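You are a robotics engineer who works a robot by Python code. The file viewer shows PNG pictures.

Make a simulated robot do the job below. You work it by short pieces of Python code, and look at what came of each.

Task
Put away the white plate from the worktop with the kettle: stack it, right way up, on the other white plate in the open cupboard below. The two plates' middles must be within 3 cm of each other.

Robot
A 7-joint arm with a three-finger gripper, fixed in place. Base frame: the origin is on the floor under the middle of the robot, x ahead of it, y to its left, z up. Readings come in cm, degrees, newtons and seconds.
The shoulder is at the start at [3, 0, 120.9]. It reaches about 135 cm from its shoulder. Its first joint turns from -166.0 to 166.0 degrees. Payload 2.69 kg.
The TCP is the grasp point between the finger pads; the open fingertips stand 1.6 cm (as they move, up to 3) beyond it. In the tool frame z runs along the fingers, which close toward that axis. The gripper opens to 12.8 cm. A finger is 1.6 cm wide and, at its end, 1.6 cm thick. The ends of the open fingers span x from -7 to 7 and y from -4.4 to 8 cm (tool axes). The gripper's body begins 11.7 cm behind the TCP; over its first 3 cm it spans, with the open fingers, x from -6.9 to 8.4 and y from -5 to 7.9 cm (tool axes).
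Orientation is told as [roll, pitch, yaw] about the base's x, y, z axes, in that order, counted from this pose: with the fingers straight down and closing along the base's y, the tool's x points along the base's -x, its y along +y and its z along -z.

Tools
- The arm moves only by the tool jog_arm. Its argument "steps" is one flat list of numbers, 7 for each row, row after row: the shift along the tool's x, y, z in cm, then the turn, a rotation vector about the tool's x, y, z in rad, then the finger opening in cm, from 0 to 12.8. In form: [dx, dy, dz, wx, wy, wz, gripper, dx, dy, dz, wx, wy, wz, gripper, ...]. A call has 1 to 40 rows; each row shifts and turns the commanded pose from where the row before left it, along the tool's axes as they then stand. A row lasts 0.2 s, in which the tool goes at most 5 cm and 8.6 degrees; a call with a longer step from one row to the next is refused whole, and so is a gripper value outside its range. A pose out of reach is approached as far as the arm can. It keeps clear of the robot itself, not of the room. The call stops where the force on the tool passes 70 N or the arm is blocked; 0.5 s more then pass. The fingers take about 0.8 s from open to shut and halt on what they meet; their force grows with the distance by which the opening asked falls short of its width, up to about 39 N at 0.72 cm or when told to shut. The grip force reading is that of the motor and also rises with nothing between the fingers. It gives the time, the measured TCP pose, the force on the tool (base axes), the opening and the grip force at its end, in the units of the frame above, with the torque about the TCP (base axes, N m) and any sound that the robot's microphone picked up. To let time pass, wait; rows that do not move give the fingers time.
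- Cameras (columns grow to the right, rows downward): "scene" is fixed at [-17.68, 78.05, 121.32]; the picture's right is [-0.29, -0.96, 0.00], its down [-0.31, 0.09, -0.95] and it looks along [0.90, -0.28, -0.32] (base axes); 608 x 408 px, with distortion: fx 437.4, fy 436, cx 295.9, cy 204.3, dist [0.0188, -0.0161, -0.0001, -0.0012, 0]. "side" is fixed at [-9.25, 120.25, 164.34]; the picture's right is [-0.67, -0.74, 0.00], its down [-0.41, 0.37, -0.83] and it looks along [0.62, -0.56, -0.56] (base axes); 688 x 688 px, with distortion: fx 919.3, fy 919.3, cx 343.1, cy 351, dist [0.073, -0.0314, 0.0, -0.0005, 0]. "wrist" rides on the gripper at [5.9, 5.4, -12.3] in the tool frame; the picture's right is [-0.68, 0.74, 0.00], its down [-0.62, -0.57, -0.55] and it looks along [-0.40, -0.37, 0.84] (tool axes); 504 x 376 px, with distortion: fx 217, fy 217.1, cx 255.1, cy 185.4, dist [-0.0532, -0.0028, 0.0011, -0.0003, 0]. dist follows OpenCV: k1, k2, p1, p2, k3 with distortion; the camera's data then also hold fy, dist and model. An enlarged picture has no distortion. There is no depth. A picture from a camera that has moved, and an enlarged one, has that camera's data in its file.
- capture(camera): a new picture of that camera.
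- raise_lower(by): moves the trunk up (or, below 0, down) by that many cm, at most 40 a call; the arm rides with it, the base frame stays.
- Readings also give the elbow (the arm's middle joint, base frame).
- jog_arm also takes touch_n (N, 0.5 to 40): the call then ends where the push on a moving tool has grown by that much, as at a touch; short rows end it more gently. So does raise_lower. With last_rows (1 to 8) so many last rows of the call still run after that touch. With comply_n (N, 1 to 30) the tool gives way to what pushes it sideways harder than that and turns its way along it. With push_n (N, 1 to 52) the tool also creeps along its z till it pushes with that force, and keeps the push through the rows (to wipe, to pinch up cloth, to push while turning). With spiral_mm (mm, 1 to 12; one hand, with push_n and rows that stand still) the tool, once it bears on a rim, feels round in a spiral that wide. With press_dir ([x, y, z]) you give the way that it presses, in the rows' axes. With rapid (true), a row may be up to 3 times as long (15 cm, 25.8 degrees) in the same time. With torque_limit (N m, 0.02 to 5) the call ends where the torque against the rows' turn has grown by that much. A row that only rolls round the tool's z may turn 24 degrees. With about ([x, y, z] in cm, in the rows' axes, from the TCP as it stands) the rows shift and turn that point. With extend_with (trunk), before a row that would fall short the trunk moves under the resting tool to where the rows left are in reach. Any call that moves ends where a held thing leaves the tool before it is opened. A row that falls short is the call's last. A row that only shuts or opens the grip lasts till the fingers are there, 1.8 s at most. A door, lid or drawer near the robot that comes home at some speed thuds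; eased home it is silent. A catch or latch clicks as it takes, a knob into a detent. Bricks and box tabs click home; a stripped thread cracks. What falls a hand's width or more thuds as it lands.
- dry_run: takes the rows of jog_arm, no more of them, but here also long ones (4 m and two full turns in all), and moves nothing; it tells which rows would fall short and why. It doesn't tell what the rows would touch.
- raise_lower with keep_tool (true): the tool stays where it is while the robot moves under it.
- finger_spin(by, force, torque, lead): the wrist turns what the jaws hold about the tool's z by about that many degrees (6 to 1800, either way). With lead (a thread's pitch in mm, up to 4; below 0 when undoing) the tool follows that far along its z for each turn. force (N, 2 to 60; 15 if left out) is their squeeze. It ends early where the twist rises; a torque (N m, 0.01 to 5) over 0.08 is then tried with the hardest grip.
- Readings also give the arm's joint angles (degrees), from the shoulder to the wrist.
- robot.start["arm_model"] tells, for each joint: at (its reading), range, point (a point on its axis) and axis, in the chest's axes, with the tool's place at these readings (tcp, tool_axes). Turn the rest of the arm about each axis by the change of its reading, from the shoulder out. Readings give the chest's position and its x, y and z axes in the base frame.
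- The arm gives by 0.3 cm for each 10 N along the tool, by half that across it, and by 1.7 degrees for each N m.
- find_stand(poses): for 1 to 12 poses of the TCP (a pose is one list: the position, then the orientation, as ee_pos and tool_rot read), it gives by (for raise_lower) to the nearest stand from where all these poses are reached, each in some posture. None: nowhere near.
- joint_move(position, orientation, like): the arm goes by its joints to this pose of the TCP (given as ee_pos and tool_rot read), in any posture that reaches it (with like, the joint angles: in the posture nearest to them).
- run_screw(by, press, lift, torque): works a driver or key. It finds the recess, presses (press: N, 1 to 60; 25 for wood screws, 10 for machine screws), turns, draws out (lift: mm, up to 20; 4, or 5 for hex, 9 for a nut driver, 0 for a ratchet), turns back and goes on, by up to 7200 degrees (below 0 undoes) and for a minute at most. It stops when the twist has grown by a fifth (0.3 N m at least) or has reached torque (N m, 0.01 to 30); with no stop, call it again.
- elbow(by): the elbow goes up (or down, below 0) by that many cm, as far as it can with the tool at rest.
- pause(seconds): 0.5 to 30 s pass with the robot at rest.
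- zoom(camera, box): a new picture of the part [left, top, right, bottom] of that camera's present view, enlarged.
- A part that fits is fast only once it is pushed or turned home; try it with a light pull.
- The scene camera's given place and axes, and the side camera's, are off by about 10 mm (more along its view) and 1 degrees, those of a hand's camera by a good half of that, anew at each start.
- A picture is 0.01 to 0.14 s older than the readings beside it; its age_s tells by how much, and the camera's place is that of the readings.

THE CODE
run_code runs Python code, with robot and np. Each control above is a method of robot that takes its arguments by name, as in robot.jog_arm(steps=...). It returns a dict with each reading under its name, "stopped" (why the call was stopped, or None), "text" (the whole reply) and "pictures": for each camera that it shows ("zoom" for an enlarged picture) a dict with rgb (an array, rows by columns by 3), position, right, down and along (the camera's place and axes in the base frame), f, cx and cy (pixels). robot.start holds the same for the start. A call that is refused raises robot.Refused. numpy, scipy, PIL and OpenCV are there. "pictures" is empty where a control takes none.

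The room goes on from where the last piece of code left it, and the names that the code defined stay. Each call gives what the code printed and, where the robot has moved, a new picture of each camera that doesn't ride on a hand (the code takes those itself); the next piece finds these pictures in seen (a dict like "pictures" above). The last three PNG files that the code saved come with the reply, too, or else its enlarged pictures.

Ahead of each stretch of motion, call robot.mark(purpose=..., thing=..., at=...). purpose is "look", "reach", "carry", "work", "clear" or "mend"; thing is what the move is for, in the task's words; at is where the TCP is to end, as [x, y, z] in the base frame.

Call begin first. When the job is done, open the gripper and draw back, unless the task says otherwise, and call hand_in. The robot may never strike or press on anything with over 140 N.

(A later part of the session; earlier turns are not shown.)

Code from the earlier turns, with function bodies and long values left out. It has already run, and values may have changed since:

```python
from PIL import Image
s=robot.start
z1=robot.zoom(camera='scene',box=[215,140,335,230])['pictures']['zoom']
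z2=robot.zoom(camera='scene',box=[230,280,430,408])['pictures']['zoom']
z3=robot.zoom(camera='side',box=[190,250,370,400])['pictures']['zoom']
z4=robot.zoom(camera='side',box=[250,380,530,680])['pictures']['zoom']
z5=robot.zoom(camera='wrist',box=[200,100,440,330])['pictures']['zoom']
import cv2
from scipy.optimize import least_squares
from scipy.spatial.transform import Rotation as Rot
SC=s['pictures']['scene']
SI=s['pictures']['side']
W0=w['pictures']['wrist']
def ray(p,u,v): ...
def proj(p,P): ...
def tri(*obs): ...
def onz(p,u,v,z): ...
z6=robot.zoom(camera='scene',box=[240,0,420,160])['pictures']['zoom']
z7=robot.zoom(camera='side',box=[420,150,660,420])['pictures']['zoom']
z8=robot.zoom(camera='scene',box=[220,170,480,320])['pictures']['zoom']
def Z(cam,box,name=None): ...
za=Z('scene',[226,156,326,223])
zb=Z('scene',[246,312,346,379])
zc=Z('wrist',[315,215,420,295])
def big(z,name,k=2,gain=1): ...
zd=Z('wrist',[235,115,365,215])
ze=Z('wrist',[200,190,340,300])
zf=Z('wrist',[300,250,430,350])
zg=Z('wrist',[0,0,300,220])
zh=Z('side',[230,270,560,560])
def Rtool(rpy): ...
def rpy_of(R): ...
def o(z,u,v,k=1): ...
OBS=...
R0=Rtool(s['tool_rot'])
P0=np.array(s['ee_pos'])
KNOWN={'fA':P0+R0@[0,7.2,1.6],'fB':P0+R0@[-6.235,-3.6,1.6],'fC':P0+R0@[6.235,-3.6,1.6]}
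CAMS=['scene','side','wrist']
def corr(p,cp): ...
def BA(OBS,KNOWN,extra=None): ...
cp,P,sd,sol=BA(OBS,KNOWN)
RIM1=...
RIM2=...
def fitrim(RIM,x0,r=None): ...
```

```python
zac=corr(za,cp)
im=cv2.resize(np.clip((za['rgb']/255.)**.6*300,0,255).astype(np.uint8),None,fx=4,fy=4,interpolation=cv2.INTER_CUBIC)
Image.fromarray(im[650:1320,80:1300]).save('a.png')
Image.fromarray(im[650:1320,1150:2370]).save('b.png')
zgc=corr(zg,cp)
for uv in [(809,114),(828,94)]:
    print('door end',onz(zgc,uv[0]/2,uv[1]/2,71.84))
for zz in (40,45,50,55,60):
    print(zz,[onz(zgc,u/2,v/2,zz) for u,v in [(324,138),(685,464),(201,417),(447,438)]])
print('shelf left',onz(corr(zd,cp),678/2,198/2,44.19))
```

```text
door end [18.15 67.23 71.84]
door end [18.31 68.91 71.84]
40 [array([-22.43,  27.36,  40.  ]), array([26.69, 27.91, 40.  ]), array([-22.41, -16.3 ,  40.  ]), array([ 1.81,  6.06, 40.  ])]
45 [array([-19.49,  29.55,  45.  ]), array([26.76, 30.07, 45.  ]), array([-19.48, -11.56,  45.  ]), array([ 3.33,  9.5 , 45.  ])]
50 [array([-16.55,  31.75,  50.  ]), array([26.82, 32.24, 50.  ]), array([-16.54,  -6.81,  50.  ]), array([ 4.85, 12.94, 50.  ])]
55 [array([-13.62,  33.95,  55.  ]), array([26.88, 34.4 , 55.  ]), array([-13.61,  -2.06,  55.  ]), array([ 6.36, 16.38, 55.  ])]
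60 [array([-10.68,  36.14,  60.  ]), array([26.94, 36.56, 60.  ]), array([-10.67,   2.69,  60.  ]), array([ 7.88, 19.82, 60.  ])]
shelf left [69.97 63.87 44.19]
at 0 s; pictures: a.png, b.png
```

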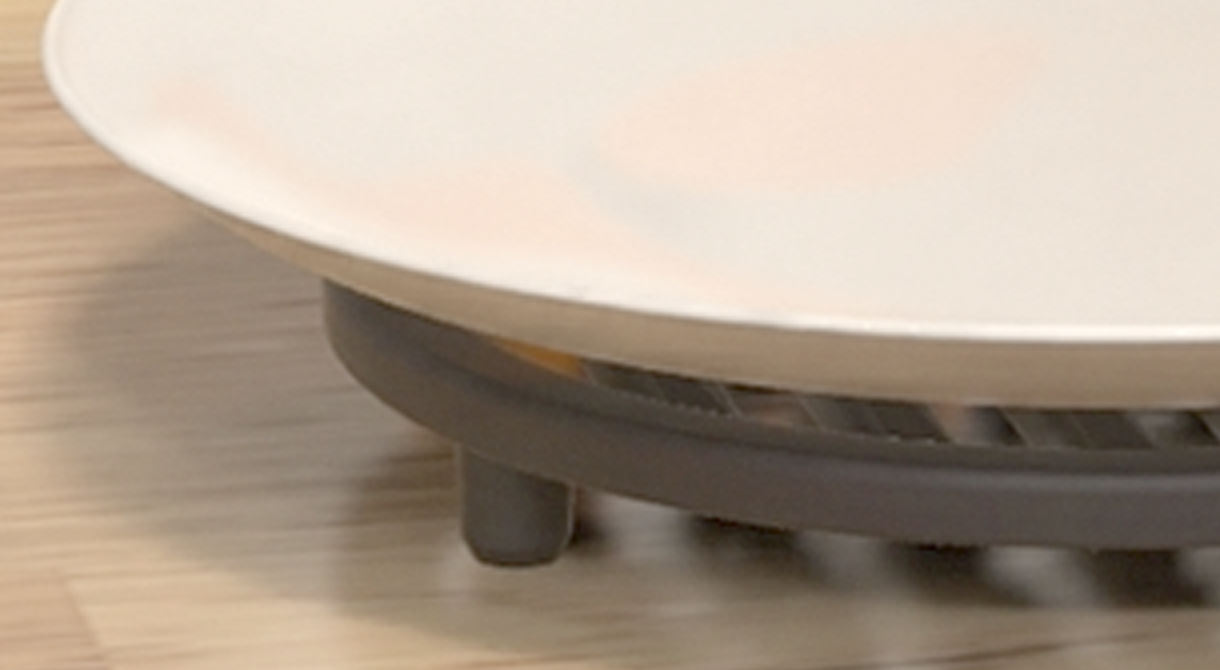

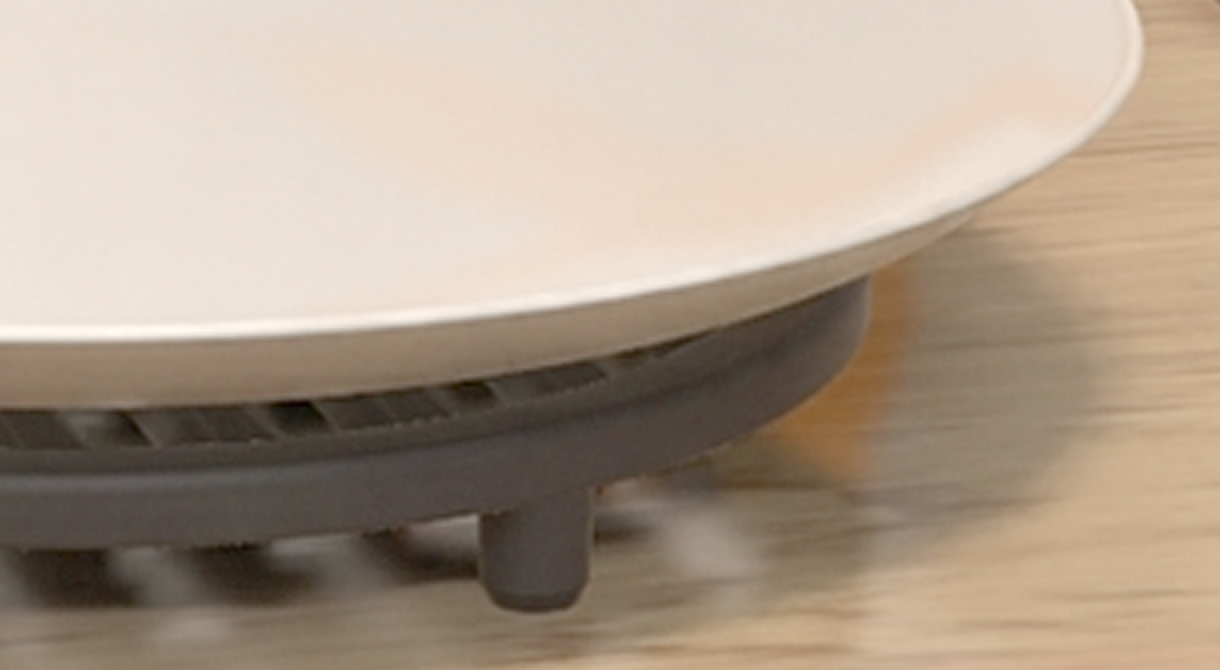

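```python
c1,_=fitrim([r for r in RIM1 if r[0] is za],[75.15,55.96,94.46,10],r=10.0);print(c1,_)
sil=[(200,212),(260,247),(325,279),(410,312),(500,340),(600,364),(700,381),(850,399),(1000,407),(1130,410)]
rs=np.arange(4.5,10.01,.5);best=np.full(len(rs),-9.)
for u,v in sil:
    oo,r=ray(zac,(u+80+.5)/4-.5,(v+650+.5)/4-.5)
    t=np.linspace(80,110,6000);Q=oo+t[:,None]*r
    rad=np.hypot(Q[:,0]-c1[0],Q[:,1]-c1[1]);i=np.argmin(rad)
    zz=np.interp(rs,rad[:i][::-1],Q[:i,2][::-1],left=-99)-c1[2]
    best=np.maximum(best,zz)
print(np.c_[rs,best])
for nm,(u,v) in {'ring bottom':(1130,548),'ring top':(1130,478),'ring in':(1130,450)}.items():
    oo,r=ray(zac,(u+80+.5)/4-.5,(v+650+.5)/4-.5)
    t=np.linspace(80,110,6000);Q=oo+t[:,None]*r
    rad=np.hypot(Q[:,0]-c1[0],Q[:,1]-c1[1]);i=np.argmin(rad)
    print(nm,np.interp([6.7,7.5],rad[:i][::-1],Q[:i,2][::-1])-c1[2])
def Rgrip(az,tilt,roll=0):
    a,t=np.radians([az,tilt])
    z=np.array([np.cos(a)*np.cos(t),np.sin(a)*np.cos(t),-np.sin(t)])
    y=np.array([np.cos(a)*np.sin(t),np.sin(a)*np.sin(t),np.cos(t)])
    return np.stack([np.cross(y,z),y,z],1)@Rot.from_euler('z',roll,degrees=True).as_matrix()
AM=s['arm_model']
def fk(q,chest=120.85):
    R=np.eye(3);t=np.zeros(3);pts=[]
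    for i in range(7):
        p=np.array(AM['point'][i]);a=np.array(AM['axis'][i]);a=a/np.linalg.norm(a)
        pts.append(R@p+t)
        Ri=Rot.from_rotvec(a*np.radians(q[i]-AM['at'][i])).as_matrix()
        t=t+R@(p-Ri@p);R=R@Ri
    off=np.array([0,0,chest])
    return R@AM['tcp']+t+off,R@np.array(AM['tool_axes']).T,np.array(pts)+off
def ik(Pp,R,q0,chest=120.85):
    lo,hi=np.array(AM['range']).T
    def res(q):
        p,r,_=fk(q,chest)
        return np.r_[p-Pp,Rot.from_matrix(r@R.T).as_rotvec()*30,(q-q0)*.003]
    so=least_squares(res,np.clip(q0,lo+.1,hi-.1),bounds=(lo,hi));return so.x,np.linalg.norm(so.fun[:6])
q0=np.array(s['joint angles'])
for az in (0,15,30):
  for roll in (0,180):
    R=Rgrip(az,25,roll);d=np.array([np.cos(np.radians(az)),np.sin(np.radians(az)),0])
    pg=np.array([75.15,55.96,94])-9*d;pp=np.array([81.1,49.6,47.5])-9*d
    q,e=ik(pg,R,q0);q2,e2=ik(pp,R,q)
    print(az,roll,rpy_of(R),q,round(e,2),q2,round(e2,2));
  print(fk(q2)[2])
  print(robot.find_stand(poses=[list(pg)+list(rpy_of(R)),list(pp)+list(rpy_of(R))])['text'])
```

```text
[75.09 55.96 94.48 10.  ] [-0.27 -1.04  0.73  0.37  0.42  2.04 -0.76  0.6   1.35 -0.27  0.05]
[[ 4.5  -2.35]
 [ 5.   -2.19]
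 [ 5.5  -2.03]
 [ 6.   -1.87]
 [ 6.5  -1.71]
 [ 7.   -1.56]
 [ 7.5  -1.39]
 [ 8.   -1.23]
 [ 8.5  -1.06]
 [ 9.   -0.77]
 [ 9.5  -0.41]
 [10.   -0.09]]
ring bottom [-2.91 -2.65]
ring top [-2.27 -2.01]
ring in [-2.02 -1.76]
0 0 [ 65.   0. -90.] [-55.98  30.2   40.24  83.78  70.04 -53.05  63.19] 0.0 [-48.61  82.63  34.9   48.76  54.67 -56.46  77.68] 0.0
0 180 [-65.   0.  90.] [ -55.99   23.6    53.04   74.32 -107.55   52.     59.26] 0.0 [ -48.61   79.41   44.31   39.98 -123.86   54.97   75.08] 0.0
[[  3.    -0.01 103.08]
 [  2.99  -0.01 120.88]
 [ 20.91  20.3  125.95]
 [ 34.41  35.64 106.91]
 [ 40.3   42.31  92.55]
 [ 46.73  49.6   59.34]
 [ 53.07  49.6   56.38]]
by: -10.0
15 0 [ 65.   0. -75.] [-50.39  19.73  52.73  84.38  45.66 -47.22  71.91] 0.0 [-42.2   76.58  45.7   48.14  29.76 -56.58  84.77] 0.0
15 180 [-65.   0. 105.] [ -50.4    14.74   61.62   77.78 -132.43   45.36   69.18] 0.01 [ -42.2    74.37   52.16   41.93 -149.55   54.86   83.57] 0.0
[[  3.    -0.01 103.08]
 [  2.99  -0.01 120.88]
 [ 22.65  17.81 128.31]
 [ 37.08  30.9  108.29]
 [ 42.76  36.05  93.24]
 [ 47.9   40.71  59.34]
 [ 54.03  42.35  56.38]]
by: 0.0
30 0 [ 65.   0. -60.] [-42.46  11.2   63.7   81.73  16.88 -42.35  82.7 ] 0.0 [-33.85  73.14  53.24  44.75   4.21 -56.14  89.28] 0.0
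30 180 [-65.   0. 120.] [ -42.47   17.08   53.78   88.88 -164.     45.32   83.94] 0.01 [ -36.67   68.63   85.23    2.   -164.     40.98   80.73] 2.45
[[  3.    -0.01 103.08]
 [  2.99  -0.01 120.88]
 [ 23.58  15.31 130.93]
 [ 30.08  20.16 104.2 ]
 [ 38.72  26.59  91.19]
 [ 50.08  35.05  59.62]
 [ 55.8   37.73  56.6 ]]
by: 0.0
at 0 s; pictures: scene, side
```

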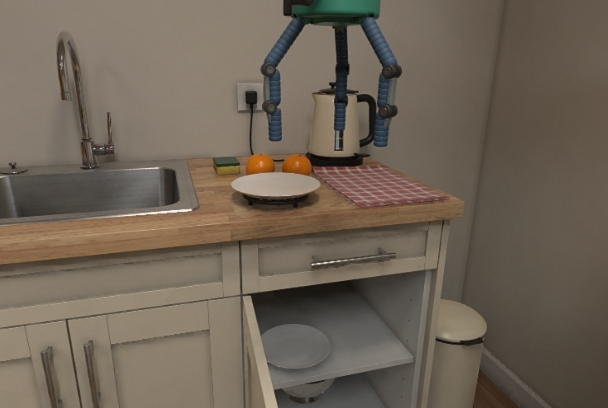

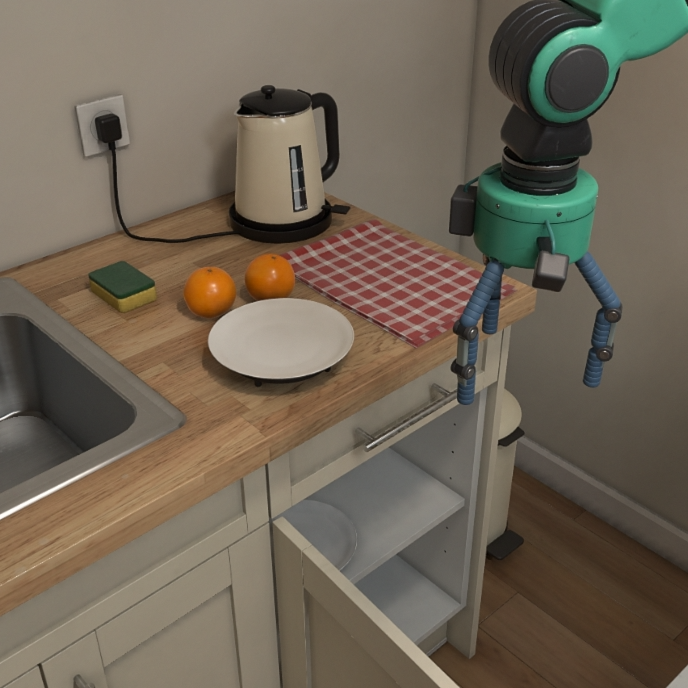

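```python
AZ=15.;TILT=25.
RG=Rgrip(AZ,TILT);D=np.array([np.cos(np.radians(AZ)),np.sin(np.radians(AZ)),0]);UP=np.array([0,0,1.])
C1=np.array([75.15,55.96,94.46]);C2=np.array([81.12,49.59,46.26])
PG=C1-10.2*D-0.43*UP
pre=PG-14*RG[:,2]
qp,e=ik(pre,RG,q0);print(qp,e)
path=[fk(q0+(qp-q0)*t)[0] for t in np.linspace(0,1,8)];print(np.array(path))
assert all(p[0]<58 and p[2]>97 for p in path)
def rows(P,R,poses):
    out=[]
    for p,r,g in poses:
        out+=list(R.T@(p-P))+list(Rot.from_matrix(R.T@r).as_rotvec())+[g];P,R=p,r
    return [float(v) for v in out]
def cur(r): return np.array(r['ee_pos']),Rtool(r['tool_rot'])
near=PG-5.5*RG[:,2]
robot.mark(purpose='reach',thing='white plate on the worktop',at=[float(v) for v in PG])
r=robot.joint_move(position=[float(v) for v in pre],orientation=[float(v) for v in rpy_of(RG)],like=[float(v) for v in qp]);print(r['text'])
Pc,Rc=cur(r)
assert np.linalg.norm(Pc-pre)<1.5
r=robot.jog_arm(steps=rows(Pc,Rc,[(Pc+(near-Pc)*t,RG,4.2) for t in (.2,.45,.7,.9,1)]));print(r['text'])
rN=r
W1=robot.capture(camera='wrist')['pictures']['wrist'];big(W1,'w1',2,1.2)
n1=Z('scene',[236,140,356,225]);big(n1,'n1',2,1.4)
n2=Z('side',[270,260,450,420]);big(n2,'n2',1.5,1.3)
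```

```text
[-59.57   5.99  54.07 100.21  53.83 -51.99  72.49] 0.002938820255851091
[[ 34.13  59.04 113.25]
 [ 34.22  63.27 108.97]
 [ 35.65  66.3  105.79]
 [ 38.44  67.57 103.4 ]
 [ 42.25  66.64 101.6 ]
 [ 46.47  63.31 100.34]
 [ 50.32  57.63  99.71]
 [ 53.04  50.04  99.95]]
t: 3.8
ee_pos: [53.17, 50.11, 99.91]
tool_rot: [64.8, 0.0, -74.9]
ft_force: [1.3, 0.8, -0.1]
ft_torque: [-0.02, -0.01, 0.01]
opening: 12.78
finger_force: 0.0
joint angles: [-59.5, 6.5, 53.3, 100.8, 53.4, -52.1, 73.0]
elbow: [17.68, 25.19, 158.26]
trunk travel left (down, up): [-15.6, 19.4]
chest position: [-0.03, 0.06, 120.85]
chest axes: [[1.0, 0.0, -0.0001], [0.0, 1.0, -0.0002], [0.0001, 0.0002, 1.0]]
t: 5.6
ee_pos: [60.46, 51.84, 96.45]
tool_rot: [64.9, -0.1, -75.2]
ft_force: [0.2, 1.1, -0.3]
ft_torque: [0.01, 0.01, -0.02]
opening: 4.13
finger_force: 0.1
joint angles: [-54.1, 14.1, 52.9, 92.1, 48.9, -49.7, 72.6]
elbow: [22.82, 27.23, 154.28]
joints allow a turn about the tool's z of: [110.0, -250.0]
trunk travel left (down, up): [-15.6, 19.4]
chest position: [-0.02, 0.06, 120.85]
chest axes: [[1.0, 0.0, -0.0001], [0.0, 1.0, -0.0002], [0.0001, 0.0002, 1.0]]
at 6 s; pictures: scene, side, w1.png, n1.png, n2.png
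```

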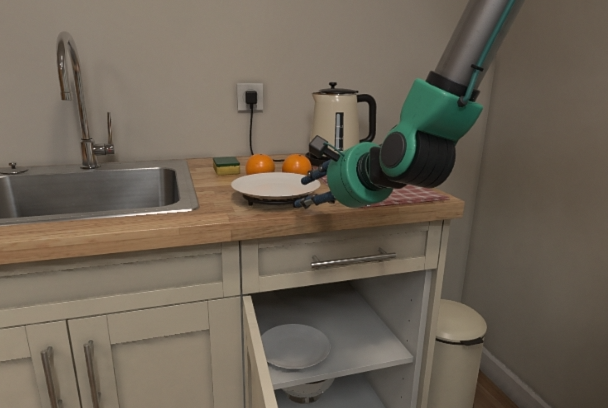

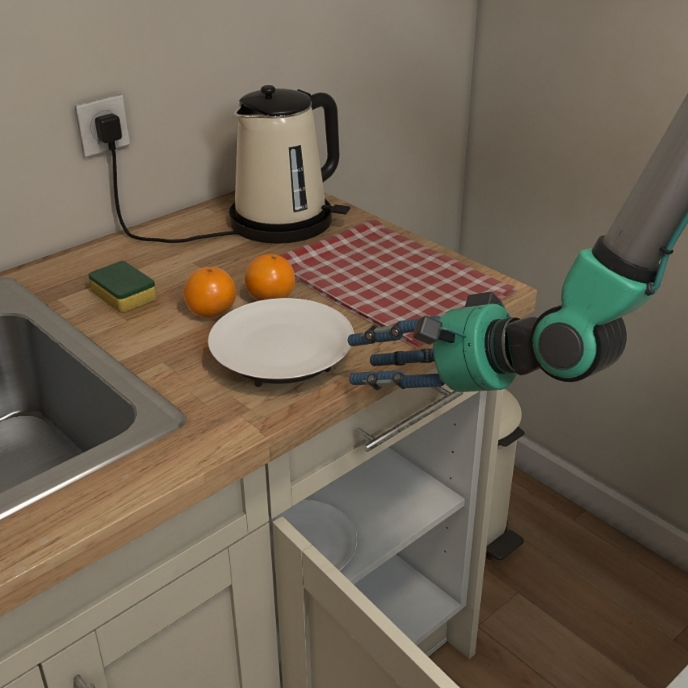

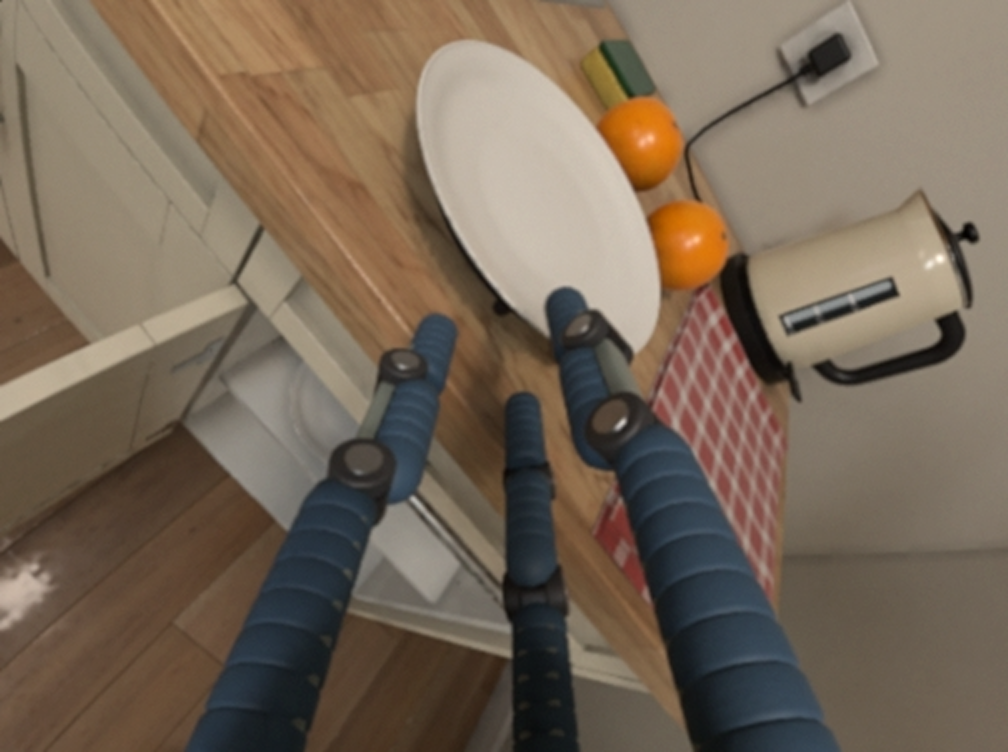

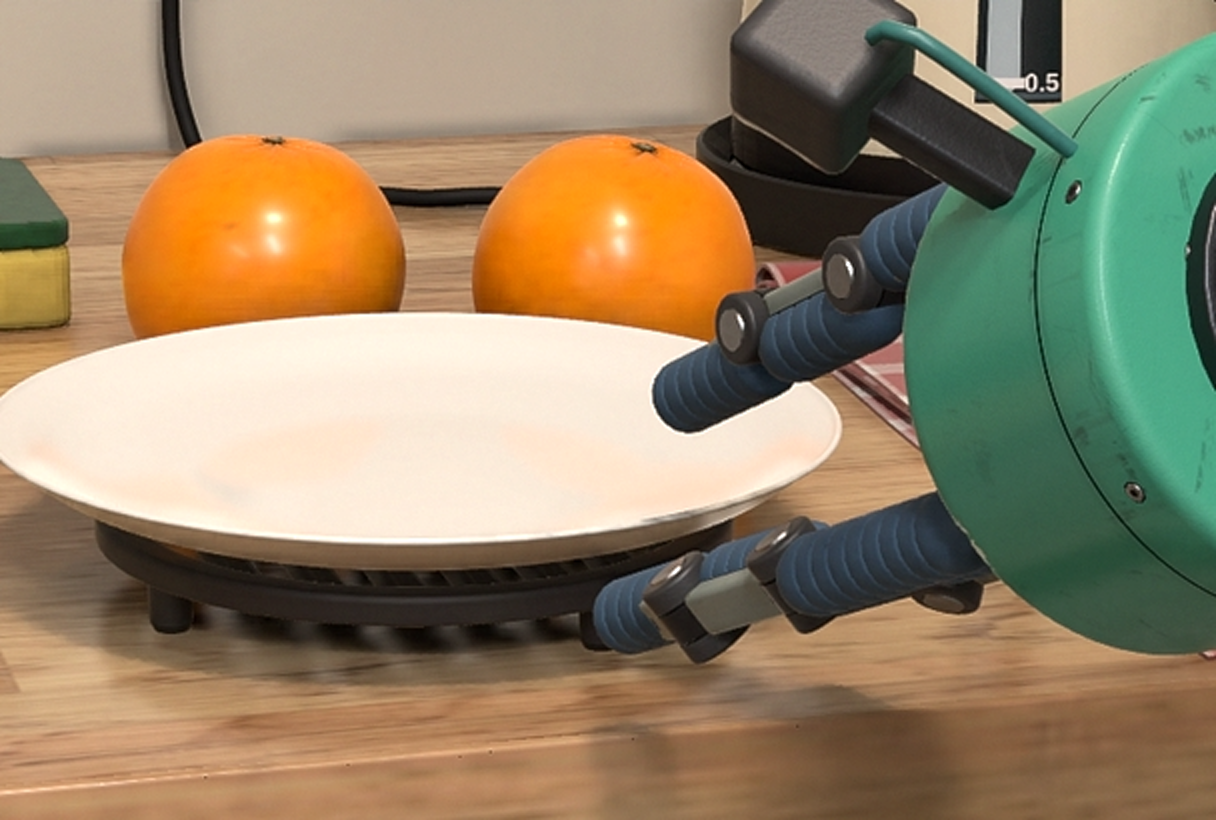

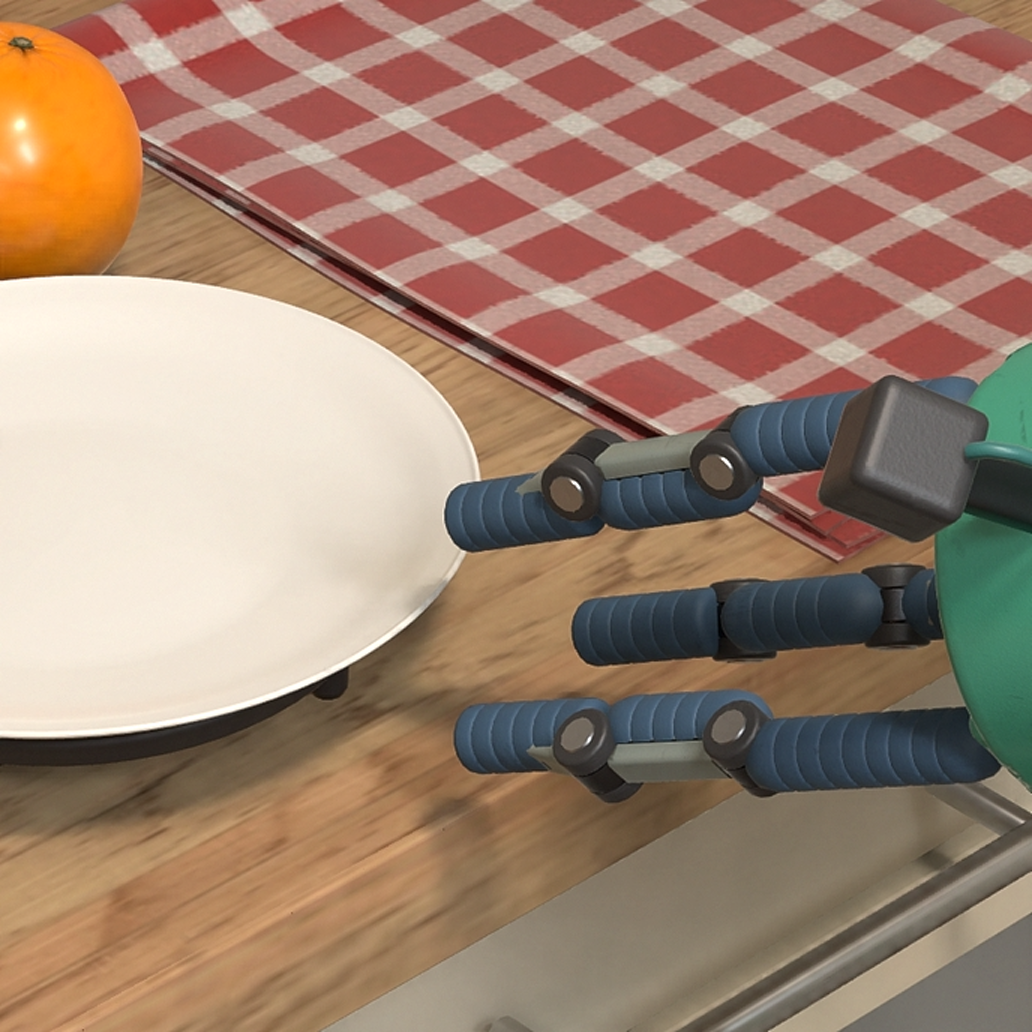

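```python
n1['cam']='scene';n2['cam']='side';W1['cam']='wrist'
Pc,Rc=cur(rN)
def tric(*obs): return tri(*[(corr(z,cp),u,v) for z,u,v in obs])
for nm,ob in {'top':[o(n1,682,398,2),o(n2,461,518,1.5)],'left':[o(n1,621,619,2),o(n2,470,739,1.5)],
  'k1':[o(n1,732,329,2),o(n2,566,494,1.5)],'k2':[o(n1,840,276,2),o(n2,716,472,1.5)],'k3':[o(n1,668,577,2),o(n2,578,735,1.5)],'k4':[o(n1,773,542,2),o(n2,727,725,1.5)]}.items():
    p,e=tric(*ob);print(nm,p,e,Rc.T@(p-Pc))
n3=Z('wrist',[180,10,400,190]);n3['cam']='wrist'
def circ(c,r,n=200):
    th=np.linspace(0,2*np.pi,n);return np.stack([c[0]+r*np.cos(th),c[1]+r*np.sin(th),c[2]+0*th],1)
def overlay(z,name,sets,k=2,gain=1.2):
    im=cv2.resize(np.clip(z['rgb']*gain,0,255).astype(np.uint8),None,fx=k,fy=k,interpolation=cv2.INTER_CUBIC)
    for S,col in zip(sets,[(255,0,0),(0,200,0),(0,0,255)]):
        for u,v in proj(corr(z,cp),S): cv2.circle(im,(int((u+.5)*k),int((v+.5)*k)),1,col,-1)
    Image.fromarray(im).save(name+'.png')
overlay(n3,'n3',[circ(C1,10),np.array(list(P.values()))])
n4=Z('wrist',[60,90,340,350]);n4['cam']='wrist'
overlay(n4,'n4',[circ(C2,10),np.array(list(P.values()))],gain=1.6)
```

```text
top [64.51 52.84 97.51] [0.04, 0.04] [-0.07  2.73  3.32]
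left [62.06 54.85 93.58] [0.0, 0.0] [ 2.51 -1.61  3.31]
k1 [61.01 52.92 99.88] [0.03, 0.03] [ 0.9   3.45 -0.72]
k2 [ 57.38  51.96 101.77] [0.03, 0.03] [ 0.9   3.57 -4.93]
k3 [58.47 54.96 95.63] [0.02, 0.02] [ 3.53 -1.21 -0.68]
k4 [54.85 54.03 97.37] [0.03, 0.03] [ 3.55 -1.23 -4.8 ]
at 6 s; pictures: n3.png, n4.png
```

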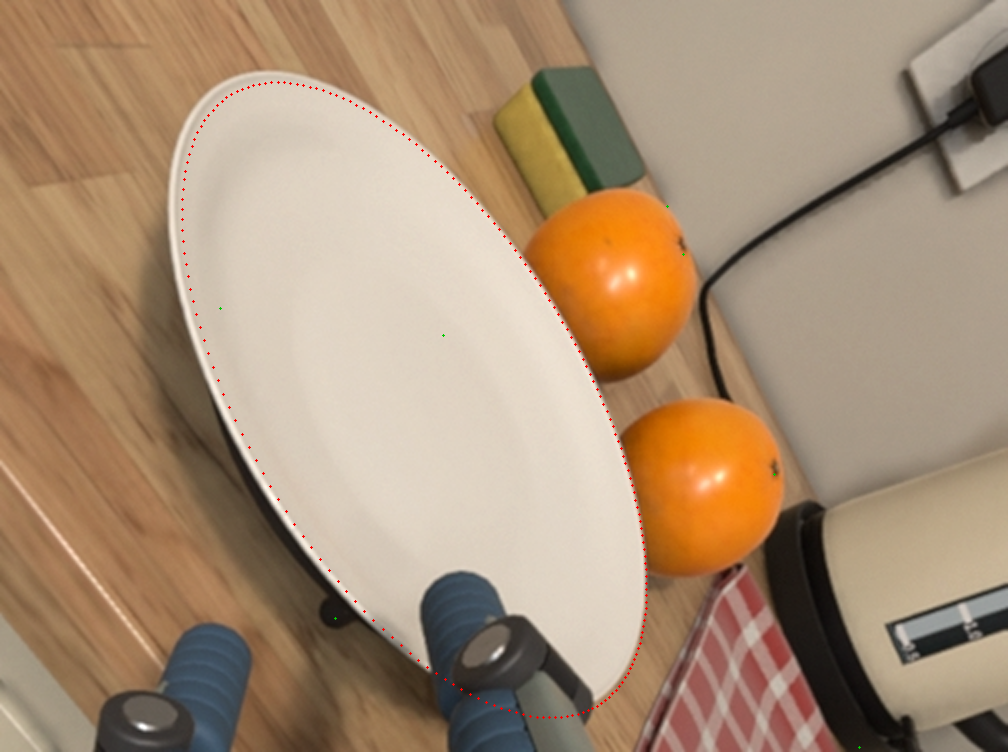

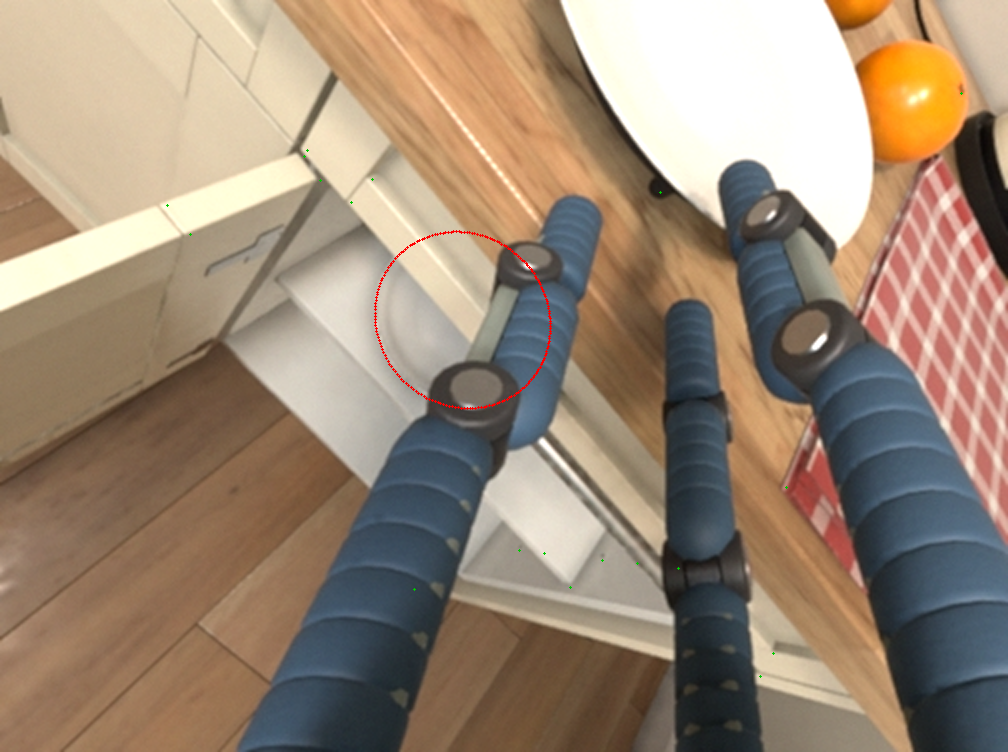

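```python
OBS['orL'].append(o(n3,682,245,2));OBS['orR'].append(o(n3,775,468,2));OBS['foot2'].append(o(n3,335,613,2))
OBS['shelfFR'].append(o(n4,571,583,2));OBS['pin3'].append(o(n4,603,556,2));OBS['dJL'].append(o(n4,348,199,2));OBS['dILL'].append(o(n4,368,176,2))
OBS['dBL'].append(o(n4,303,148,2));OBS['djOut'].append(o(n4,161,205,2));OBS['djIn'].append(o(n4,184,234,2));OBS['dILR'].append(o(n4,774,648,2))
OBS['fT']=[o(n1,682,398,2),o(n2,461,518,1.5)];OBS['fL']=[o(n1,621,619,2),o(n2,470,739,1.5)]
rc=4.13/2+.8
KNOWN['fT']=Pc+Rc@[0,rc,2.95];KNOWN['fL']=Pc+Rc@[rc*.866,-rc/2,2.95]
cp,P,sd,sol=BA(OBS,KNOWN)
print(sol.cost*2,len(sol.fun)-len(sol.x));print(cp)
for k in P: print(k,P[k],sd[1][k])
RIM1+=[o(n3,*p,2) for p in [(167,210),(268,70),(215,398),(333,593),(525,258),(622,436),(648,565),(596,698),(430,674),(400,127)]]
f1=fitrim(RIM1,[75,56,94,10]);f2=fitrim(RIM2,[81,49,46,10]);print(f1);print(f2)
for k in('fT','fL'): print(Rc.T@(tric(*OBS[k])[0]-Pc))
```

```text
37.01407442391522 125
{'scene': array([-0.9 ,  0.34,  0.86,  0.62, -0.52, -0.82]), 'side': array([-0.1 ,  0.62,  1.02, -0.23, -0.21,  0.25]), 'wrist': array([-0.06, -0.7 , -0.26, -0.15,  0.32, -0.16])}
orL [91.64 55.8  97.83] [0.2  0.12 0.13]
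orR [88.44 46.47 97.82] [0.2  0.13 0.13]
shelfFR [70.09 19.18 44.59] [0.24 0.24 0.35]
doorIn [66.45 63.93 72.16] [0.14 0.1  0.14]
doorOut [66.66 65.51 72.16] [0.15 0.1  0.14]
djIn [59.64 64.4  72.16] [0.13 0.09 0.14]
djOut [59.81 66.04 72.15] [0.13 0.09 0.14]
pin1 [73.78 19.07 59.95] [0.23 0.21 0.27]
pin2 [73.79 19.08 53.52] [0.23 0.22 0.29]
pin3 [73.77 19.06 47.11] [0.23 0.22 0.31]
pin4 [73.79 19.07 34.28] [0.23 0.22 0.36]
pin5 [73.78 19.07 27.88] [0.23 0.22 0.38]
wtT [62.98 15.24 90.93] [0.19 0.2  0.15]
wtB [63.04 14.92 86.93] [0.23 0.26 0.21]
dILL [66.84 61.95 76.16] [0.15 0.1  0.16]
dJL [66.82 62.02 72.6 ] [0.15 0.1  0.16]
dILR [67.01 21.06 76.15] [0.16 0.16 0.16]
dBR [66.83 17.49 72.59] [0.18 0.17 0.16]
dBL [66.82 65.59 72.6 ] [0.15 0.1  0.16]
towel [64.26 40.59 91.02] [0.17 0.13 0.15]
floor1 [66.79 16.85 -0.  ] [0.26 0.31 0.1 ]
foot1 [72.34 62.4  90.92] [0.23 0.13 0.16]
foot2 [68.58 53.39 90.96] [0.19 0.11 0.15]
fA [ 34.14  66.25 111.68] [0.11 0.1  0.1 ]
fB [ 40.41  55.49 111.67] [0.11 0.11 0.1 ]
fC [ 27.98  55.46 111.67] [0.11 0.11 0.1 ]
fT [64.31 52.97 97.74] [0.11 0.09 0.09]
fL [61.91 54.93 93.82] [0.11 0.09 0.1 ]
(array([74.9 , 56.1 , 94.7 ,  9.95]), array([-1.31, -0.91,  1.24,  0.63,  0.52,  2.62, -1.1 ,  0.75,  1.5 ,
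       -0.3 , -0.27, -0.57, -1.56,  1.83,  0.87,  0.81,  0.21, -2.48,
       -1.04, -0.96, -1.1 , -0.89,  1.97,  1.35, -1.51, -0.23,  0.37,
        2.47, -0.65,  2.16,  4.5 , -0.15,  2.03,  1.23, -2.32,  1.67,
       -1.3 ]))
(array([81.16, 49.65, 46.66,  9.96]), array([-0.17,  0.17,  0.36,  0.29, -0.26,  0.33, -0.16, -0.12,  0.21,
       -0.02, -0.14, -0.54, -1.5 ,  0.89,  0.27, -0.42,  0.3 ,  0.44,
       -0.05]))
[0.07 2.87 3.17]
[ 2.62 -1.46  3.16]
at 6 s; pictures: none, as the robot has not moved
```

```python
C1=f1[0][:3];C2=f2[0][:3]
PG=C1-10.15*D-0.38*UP
robot.mark(purpose='reach',thing='white plate on the worktop',at=[float(v) for v in PG])
Pc,Rc=cur(rN)
r=robot.jog_arm(steps=rows(Pc,Rc,[(PG-d*RG[:,2],RG,3.2) for d in (3.5,1.5,0)]),touch_n=6);print(r['text'])
rA=r
if r['stopped'] is None:
    Pc,Rc=cur(r)
    r=robot.jog_arm(steps=[0,0,0,0,0,0,0]);print(r['text'])
rG=r
g0=Z('wrist',[170,10,400,250]);g0['cam']='wrist';overlay(g0,'g0',[circ(C1,9.95)])
g1=Z('scene',[226,150,346,235]);g1['cam']='scene';overlay(g1,'g1',[circ(C1,9.95)],gain=1.4)
g2=Z('side',[200,250,400,450]);g2['cam']='side';overlay(g2,'g2',[circ(C1,9.95)],k=1.5)
```

```text
t: 8.2
ee_pos: [64.94, 53.61, 94.36]
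tool_rot: [65.2, -0.1, -75.1]
ft_force: [-0.2, -0.6, 0.6]
ft_torque: [0.02, -0.01, -0.01]
opening: 3.18
finger_force: 0.1
joint angles: [-51.5, 19.3, 52.2, 86.3, 46.4, -48.4, 72.3]
elbow: [25.92, 28.89, 151.5]
joints allow a turn about the tool's z of: [110.0, -250.0]
trunk travel left (down, up): [-15.6, 19.4]
chest position: [-0.03, 0.05, 120.85]
chest axes: [[1.0, 0.0, -0.0001], [0.0, 1.0, -0.0002], [0.0001, 0.0002, 1.0]]
t: 9.2
ee_pos: [64.93, 53.52, 94.57]
tool_rot: [66.0, 0.2, -75.0]
ft_force: [-0.6, -0.6, 1.6]
mean force: [0.21, 0.08, 1.24]
ft_torque: [0.35, -0.31, -0.05]
opening: 1.11
finger_force: 39.0
joint angles: [-51.5, 19.2, 52.5, 86.2, 45.9, -49.2, 73.1]
elbow: [25.92, 28.89, 151.5]
joints allow a turn about the tool's z of: [110.0, -250.0]
trunk travel left (down, up): [-15.6, 19.4]
chest position: [-0.04, 0.03, 120.85]
chest axes: [[1.0, 0.0, 0.0], [0.0, 1.0, 0.0], [0.0, 0.0, 1.0]]
at 9 s; pictures: scene, side, g0.png, g1.png, g2.png
```

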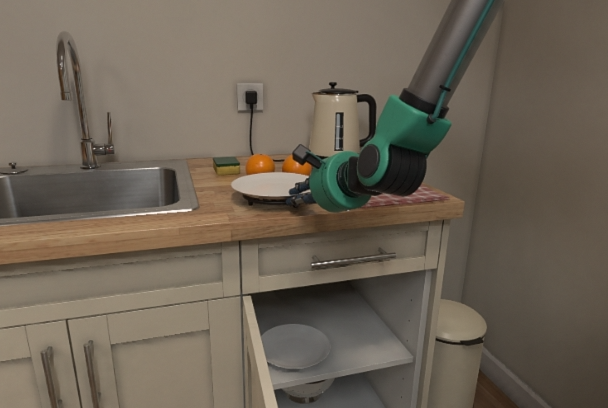

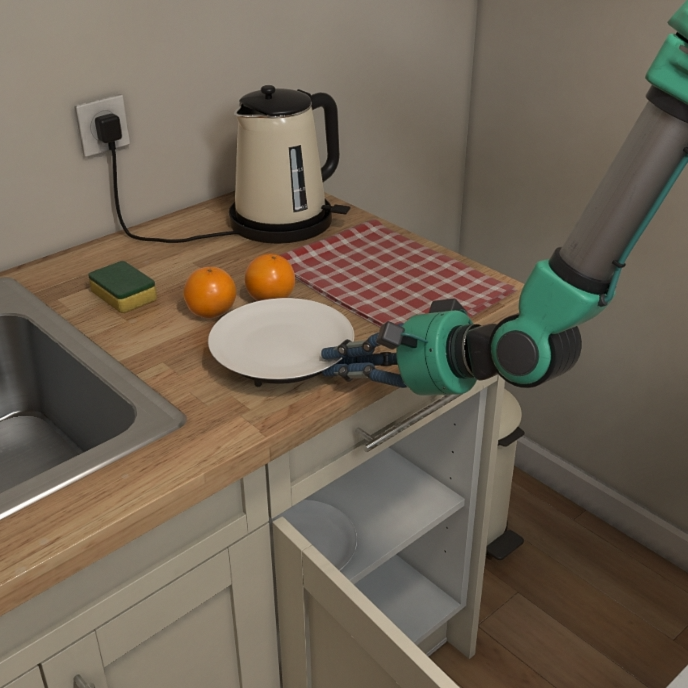

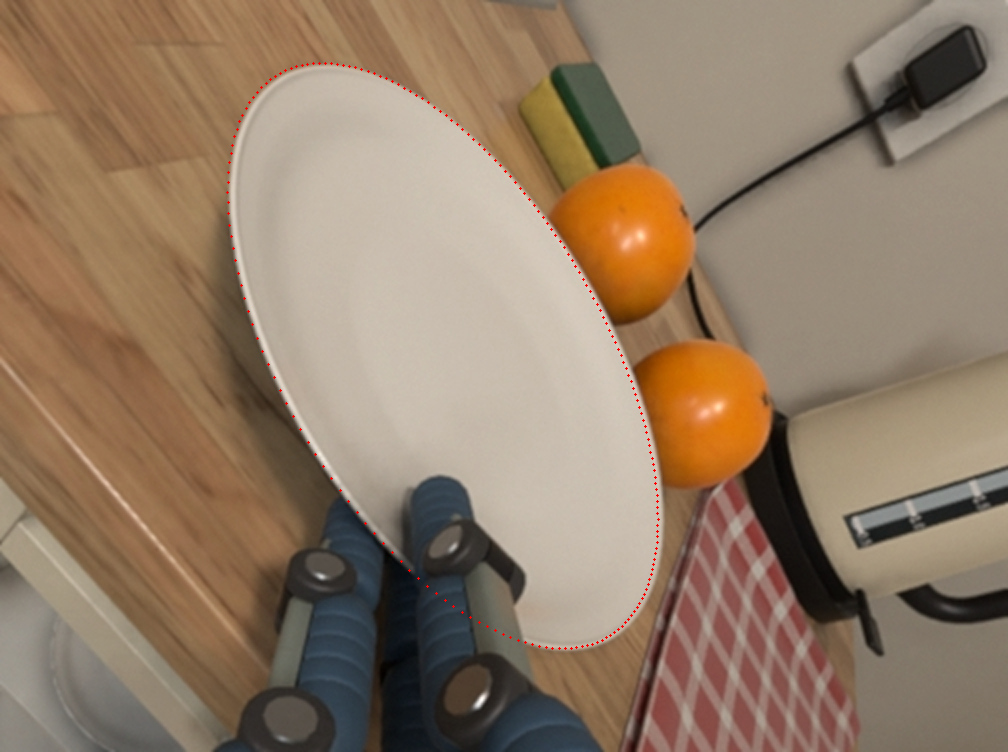

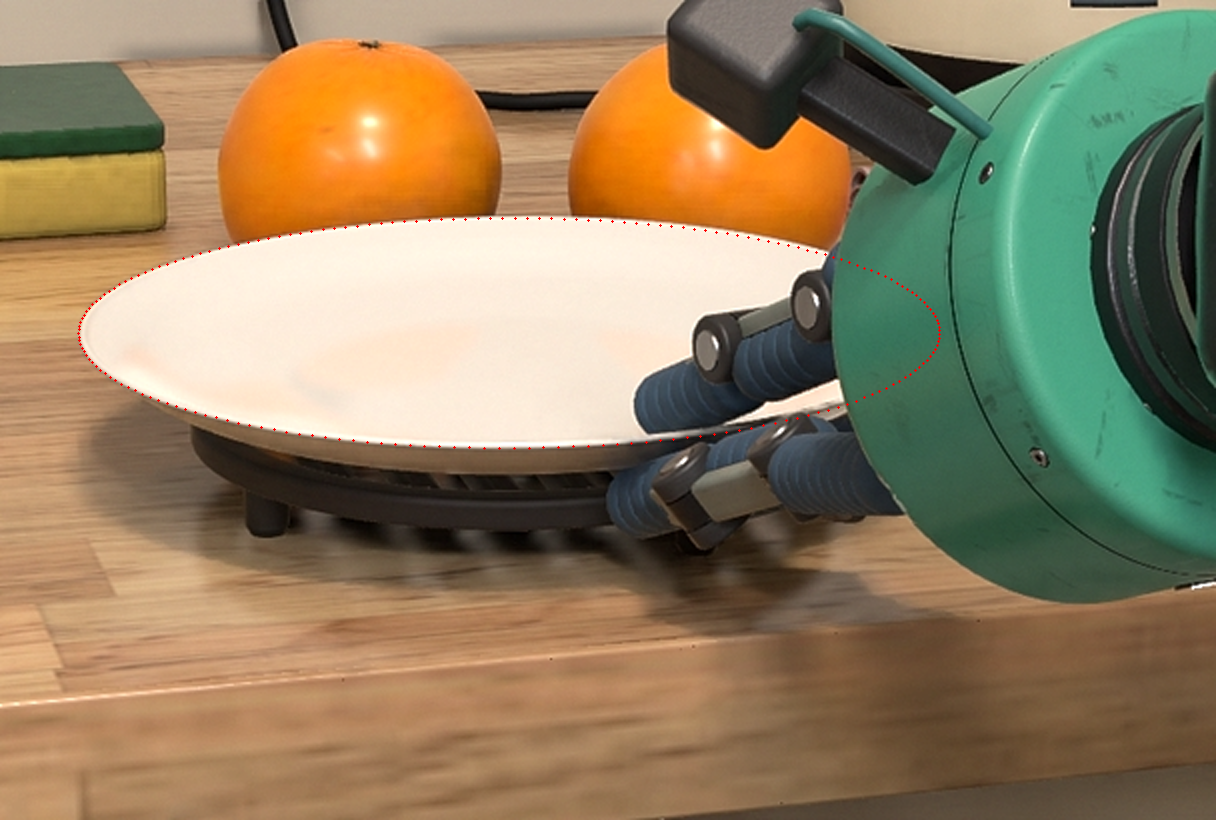

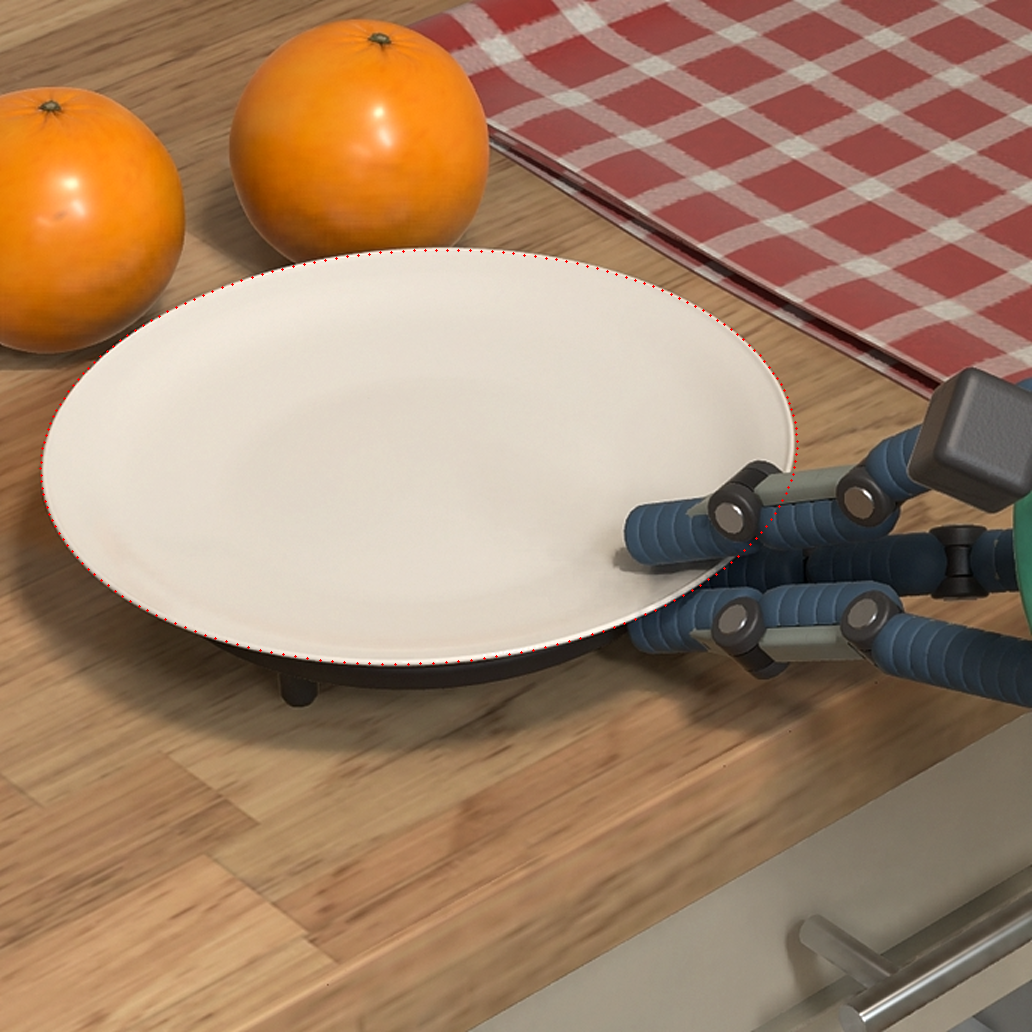

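```python
PP=C2-10.15*D+1.8*UP
robot.mark(purpose='carry',thing='white plate',at=[float(v) for v in PP])
r=robot.jog_arm(steps=rows(PG,RG,[(PG+h*UP-b*D,RG,0) for h,b in ((.4,0),(1.2,0),(2.3,.2),(3.3,.6),(4,1))]));print(r['text'])
rL=r
Pc,Rc=cur(r)
PcG,RcG=cur(rG)
held=(circ(C1,9.95)-PcG)@RcG
now=held@Rc.T+Pc
l0=Z('wrist',[170,10,400,250]);l0['cam']='wrist';overlay(l0,'l0',[now])
l1=Z('scene',[226,140,346,225]);l1['cam']='scene';overlay(l1,'l1',[now],gain=1.4)
l2=Z('side',[200,240,400,440]);l2['cam']='side';overlay(l2,'l2',[now],k=1.5)
```

```text
t: 10.7
ee_pos: [64.0, 53.29, 98.31]
tool_rot: [65.1, -0.1, -75.1]
ft_force: [-1.5, 0.0, -1.6]
ft_torque: [-0.04, 0.0, -0.01]
opening: 1.73
finger_force: 0.5
joint angles: [-52.0, 15.1, 51.0, 89.6, 48.3, -47.1, 70.2]
elbow: [24.28, 26.8, 154.63]
joints allow a turn about the tool's z of: [120.0, -250.0]
trunk travel left (down, up): [-15.6, 19.4]
chest position: [-0.01, 0.07, 120.85]
chest axes: [[1.0, 0.0, -0.0002], [0.0, 1.0, -0.0004], [0.0002, 0.0004, 1.0]]
at 11 s; pictures: scene, side, l0.png, l1.png, l2.png
```

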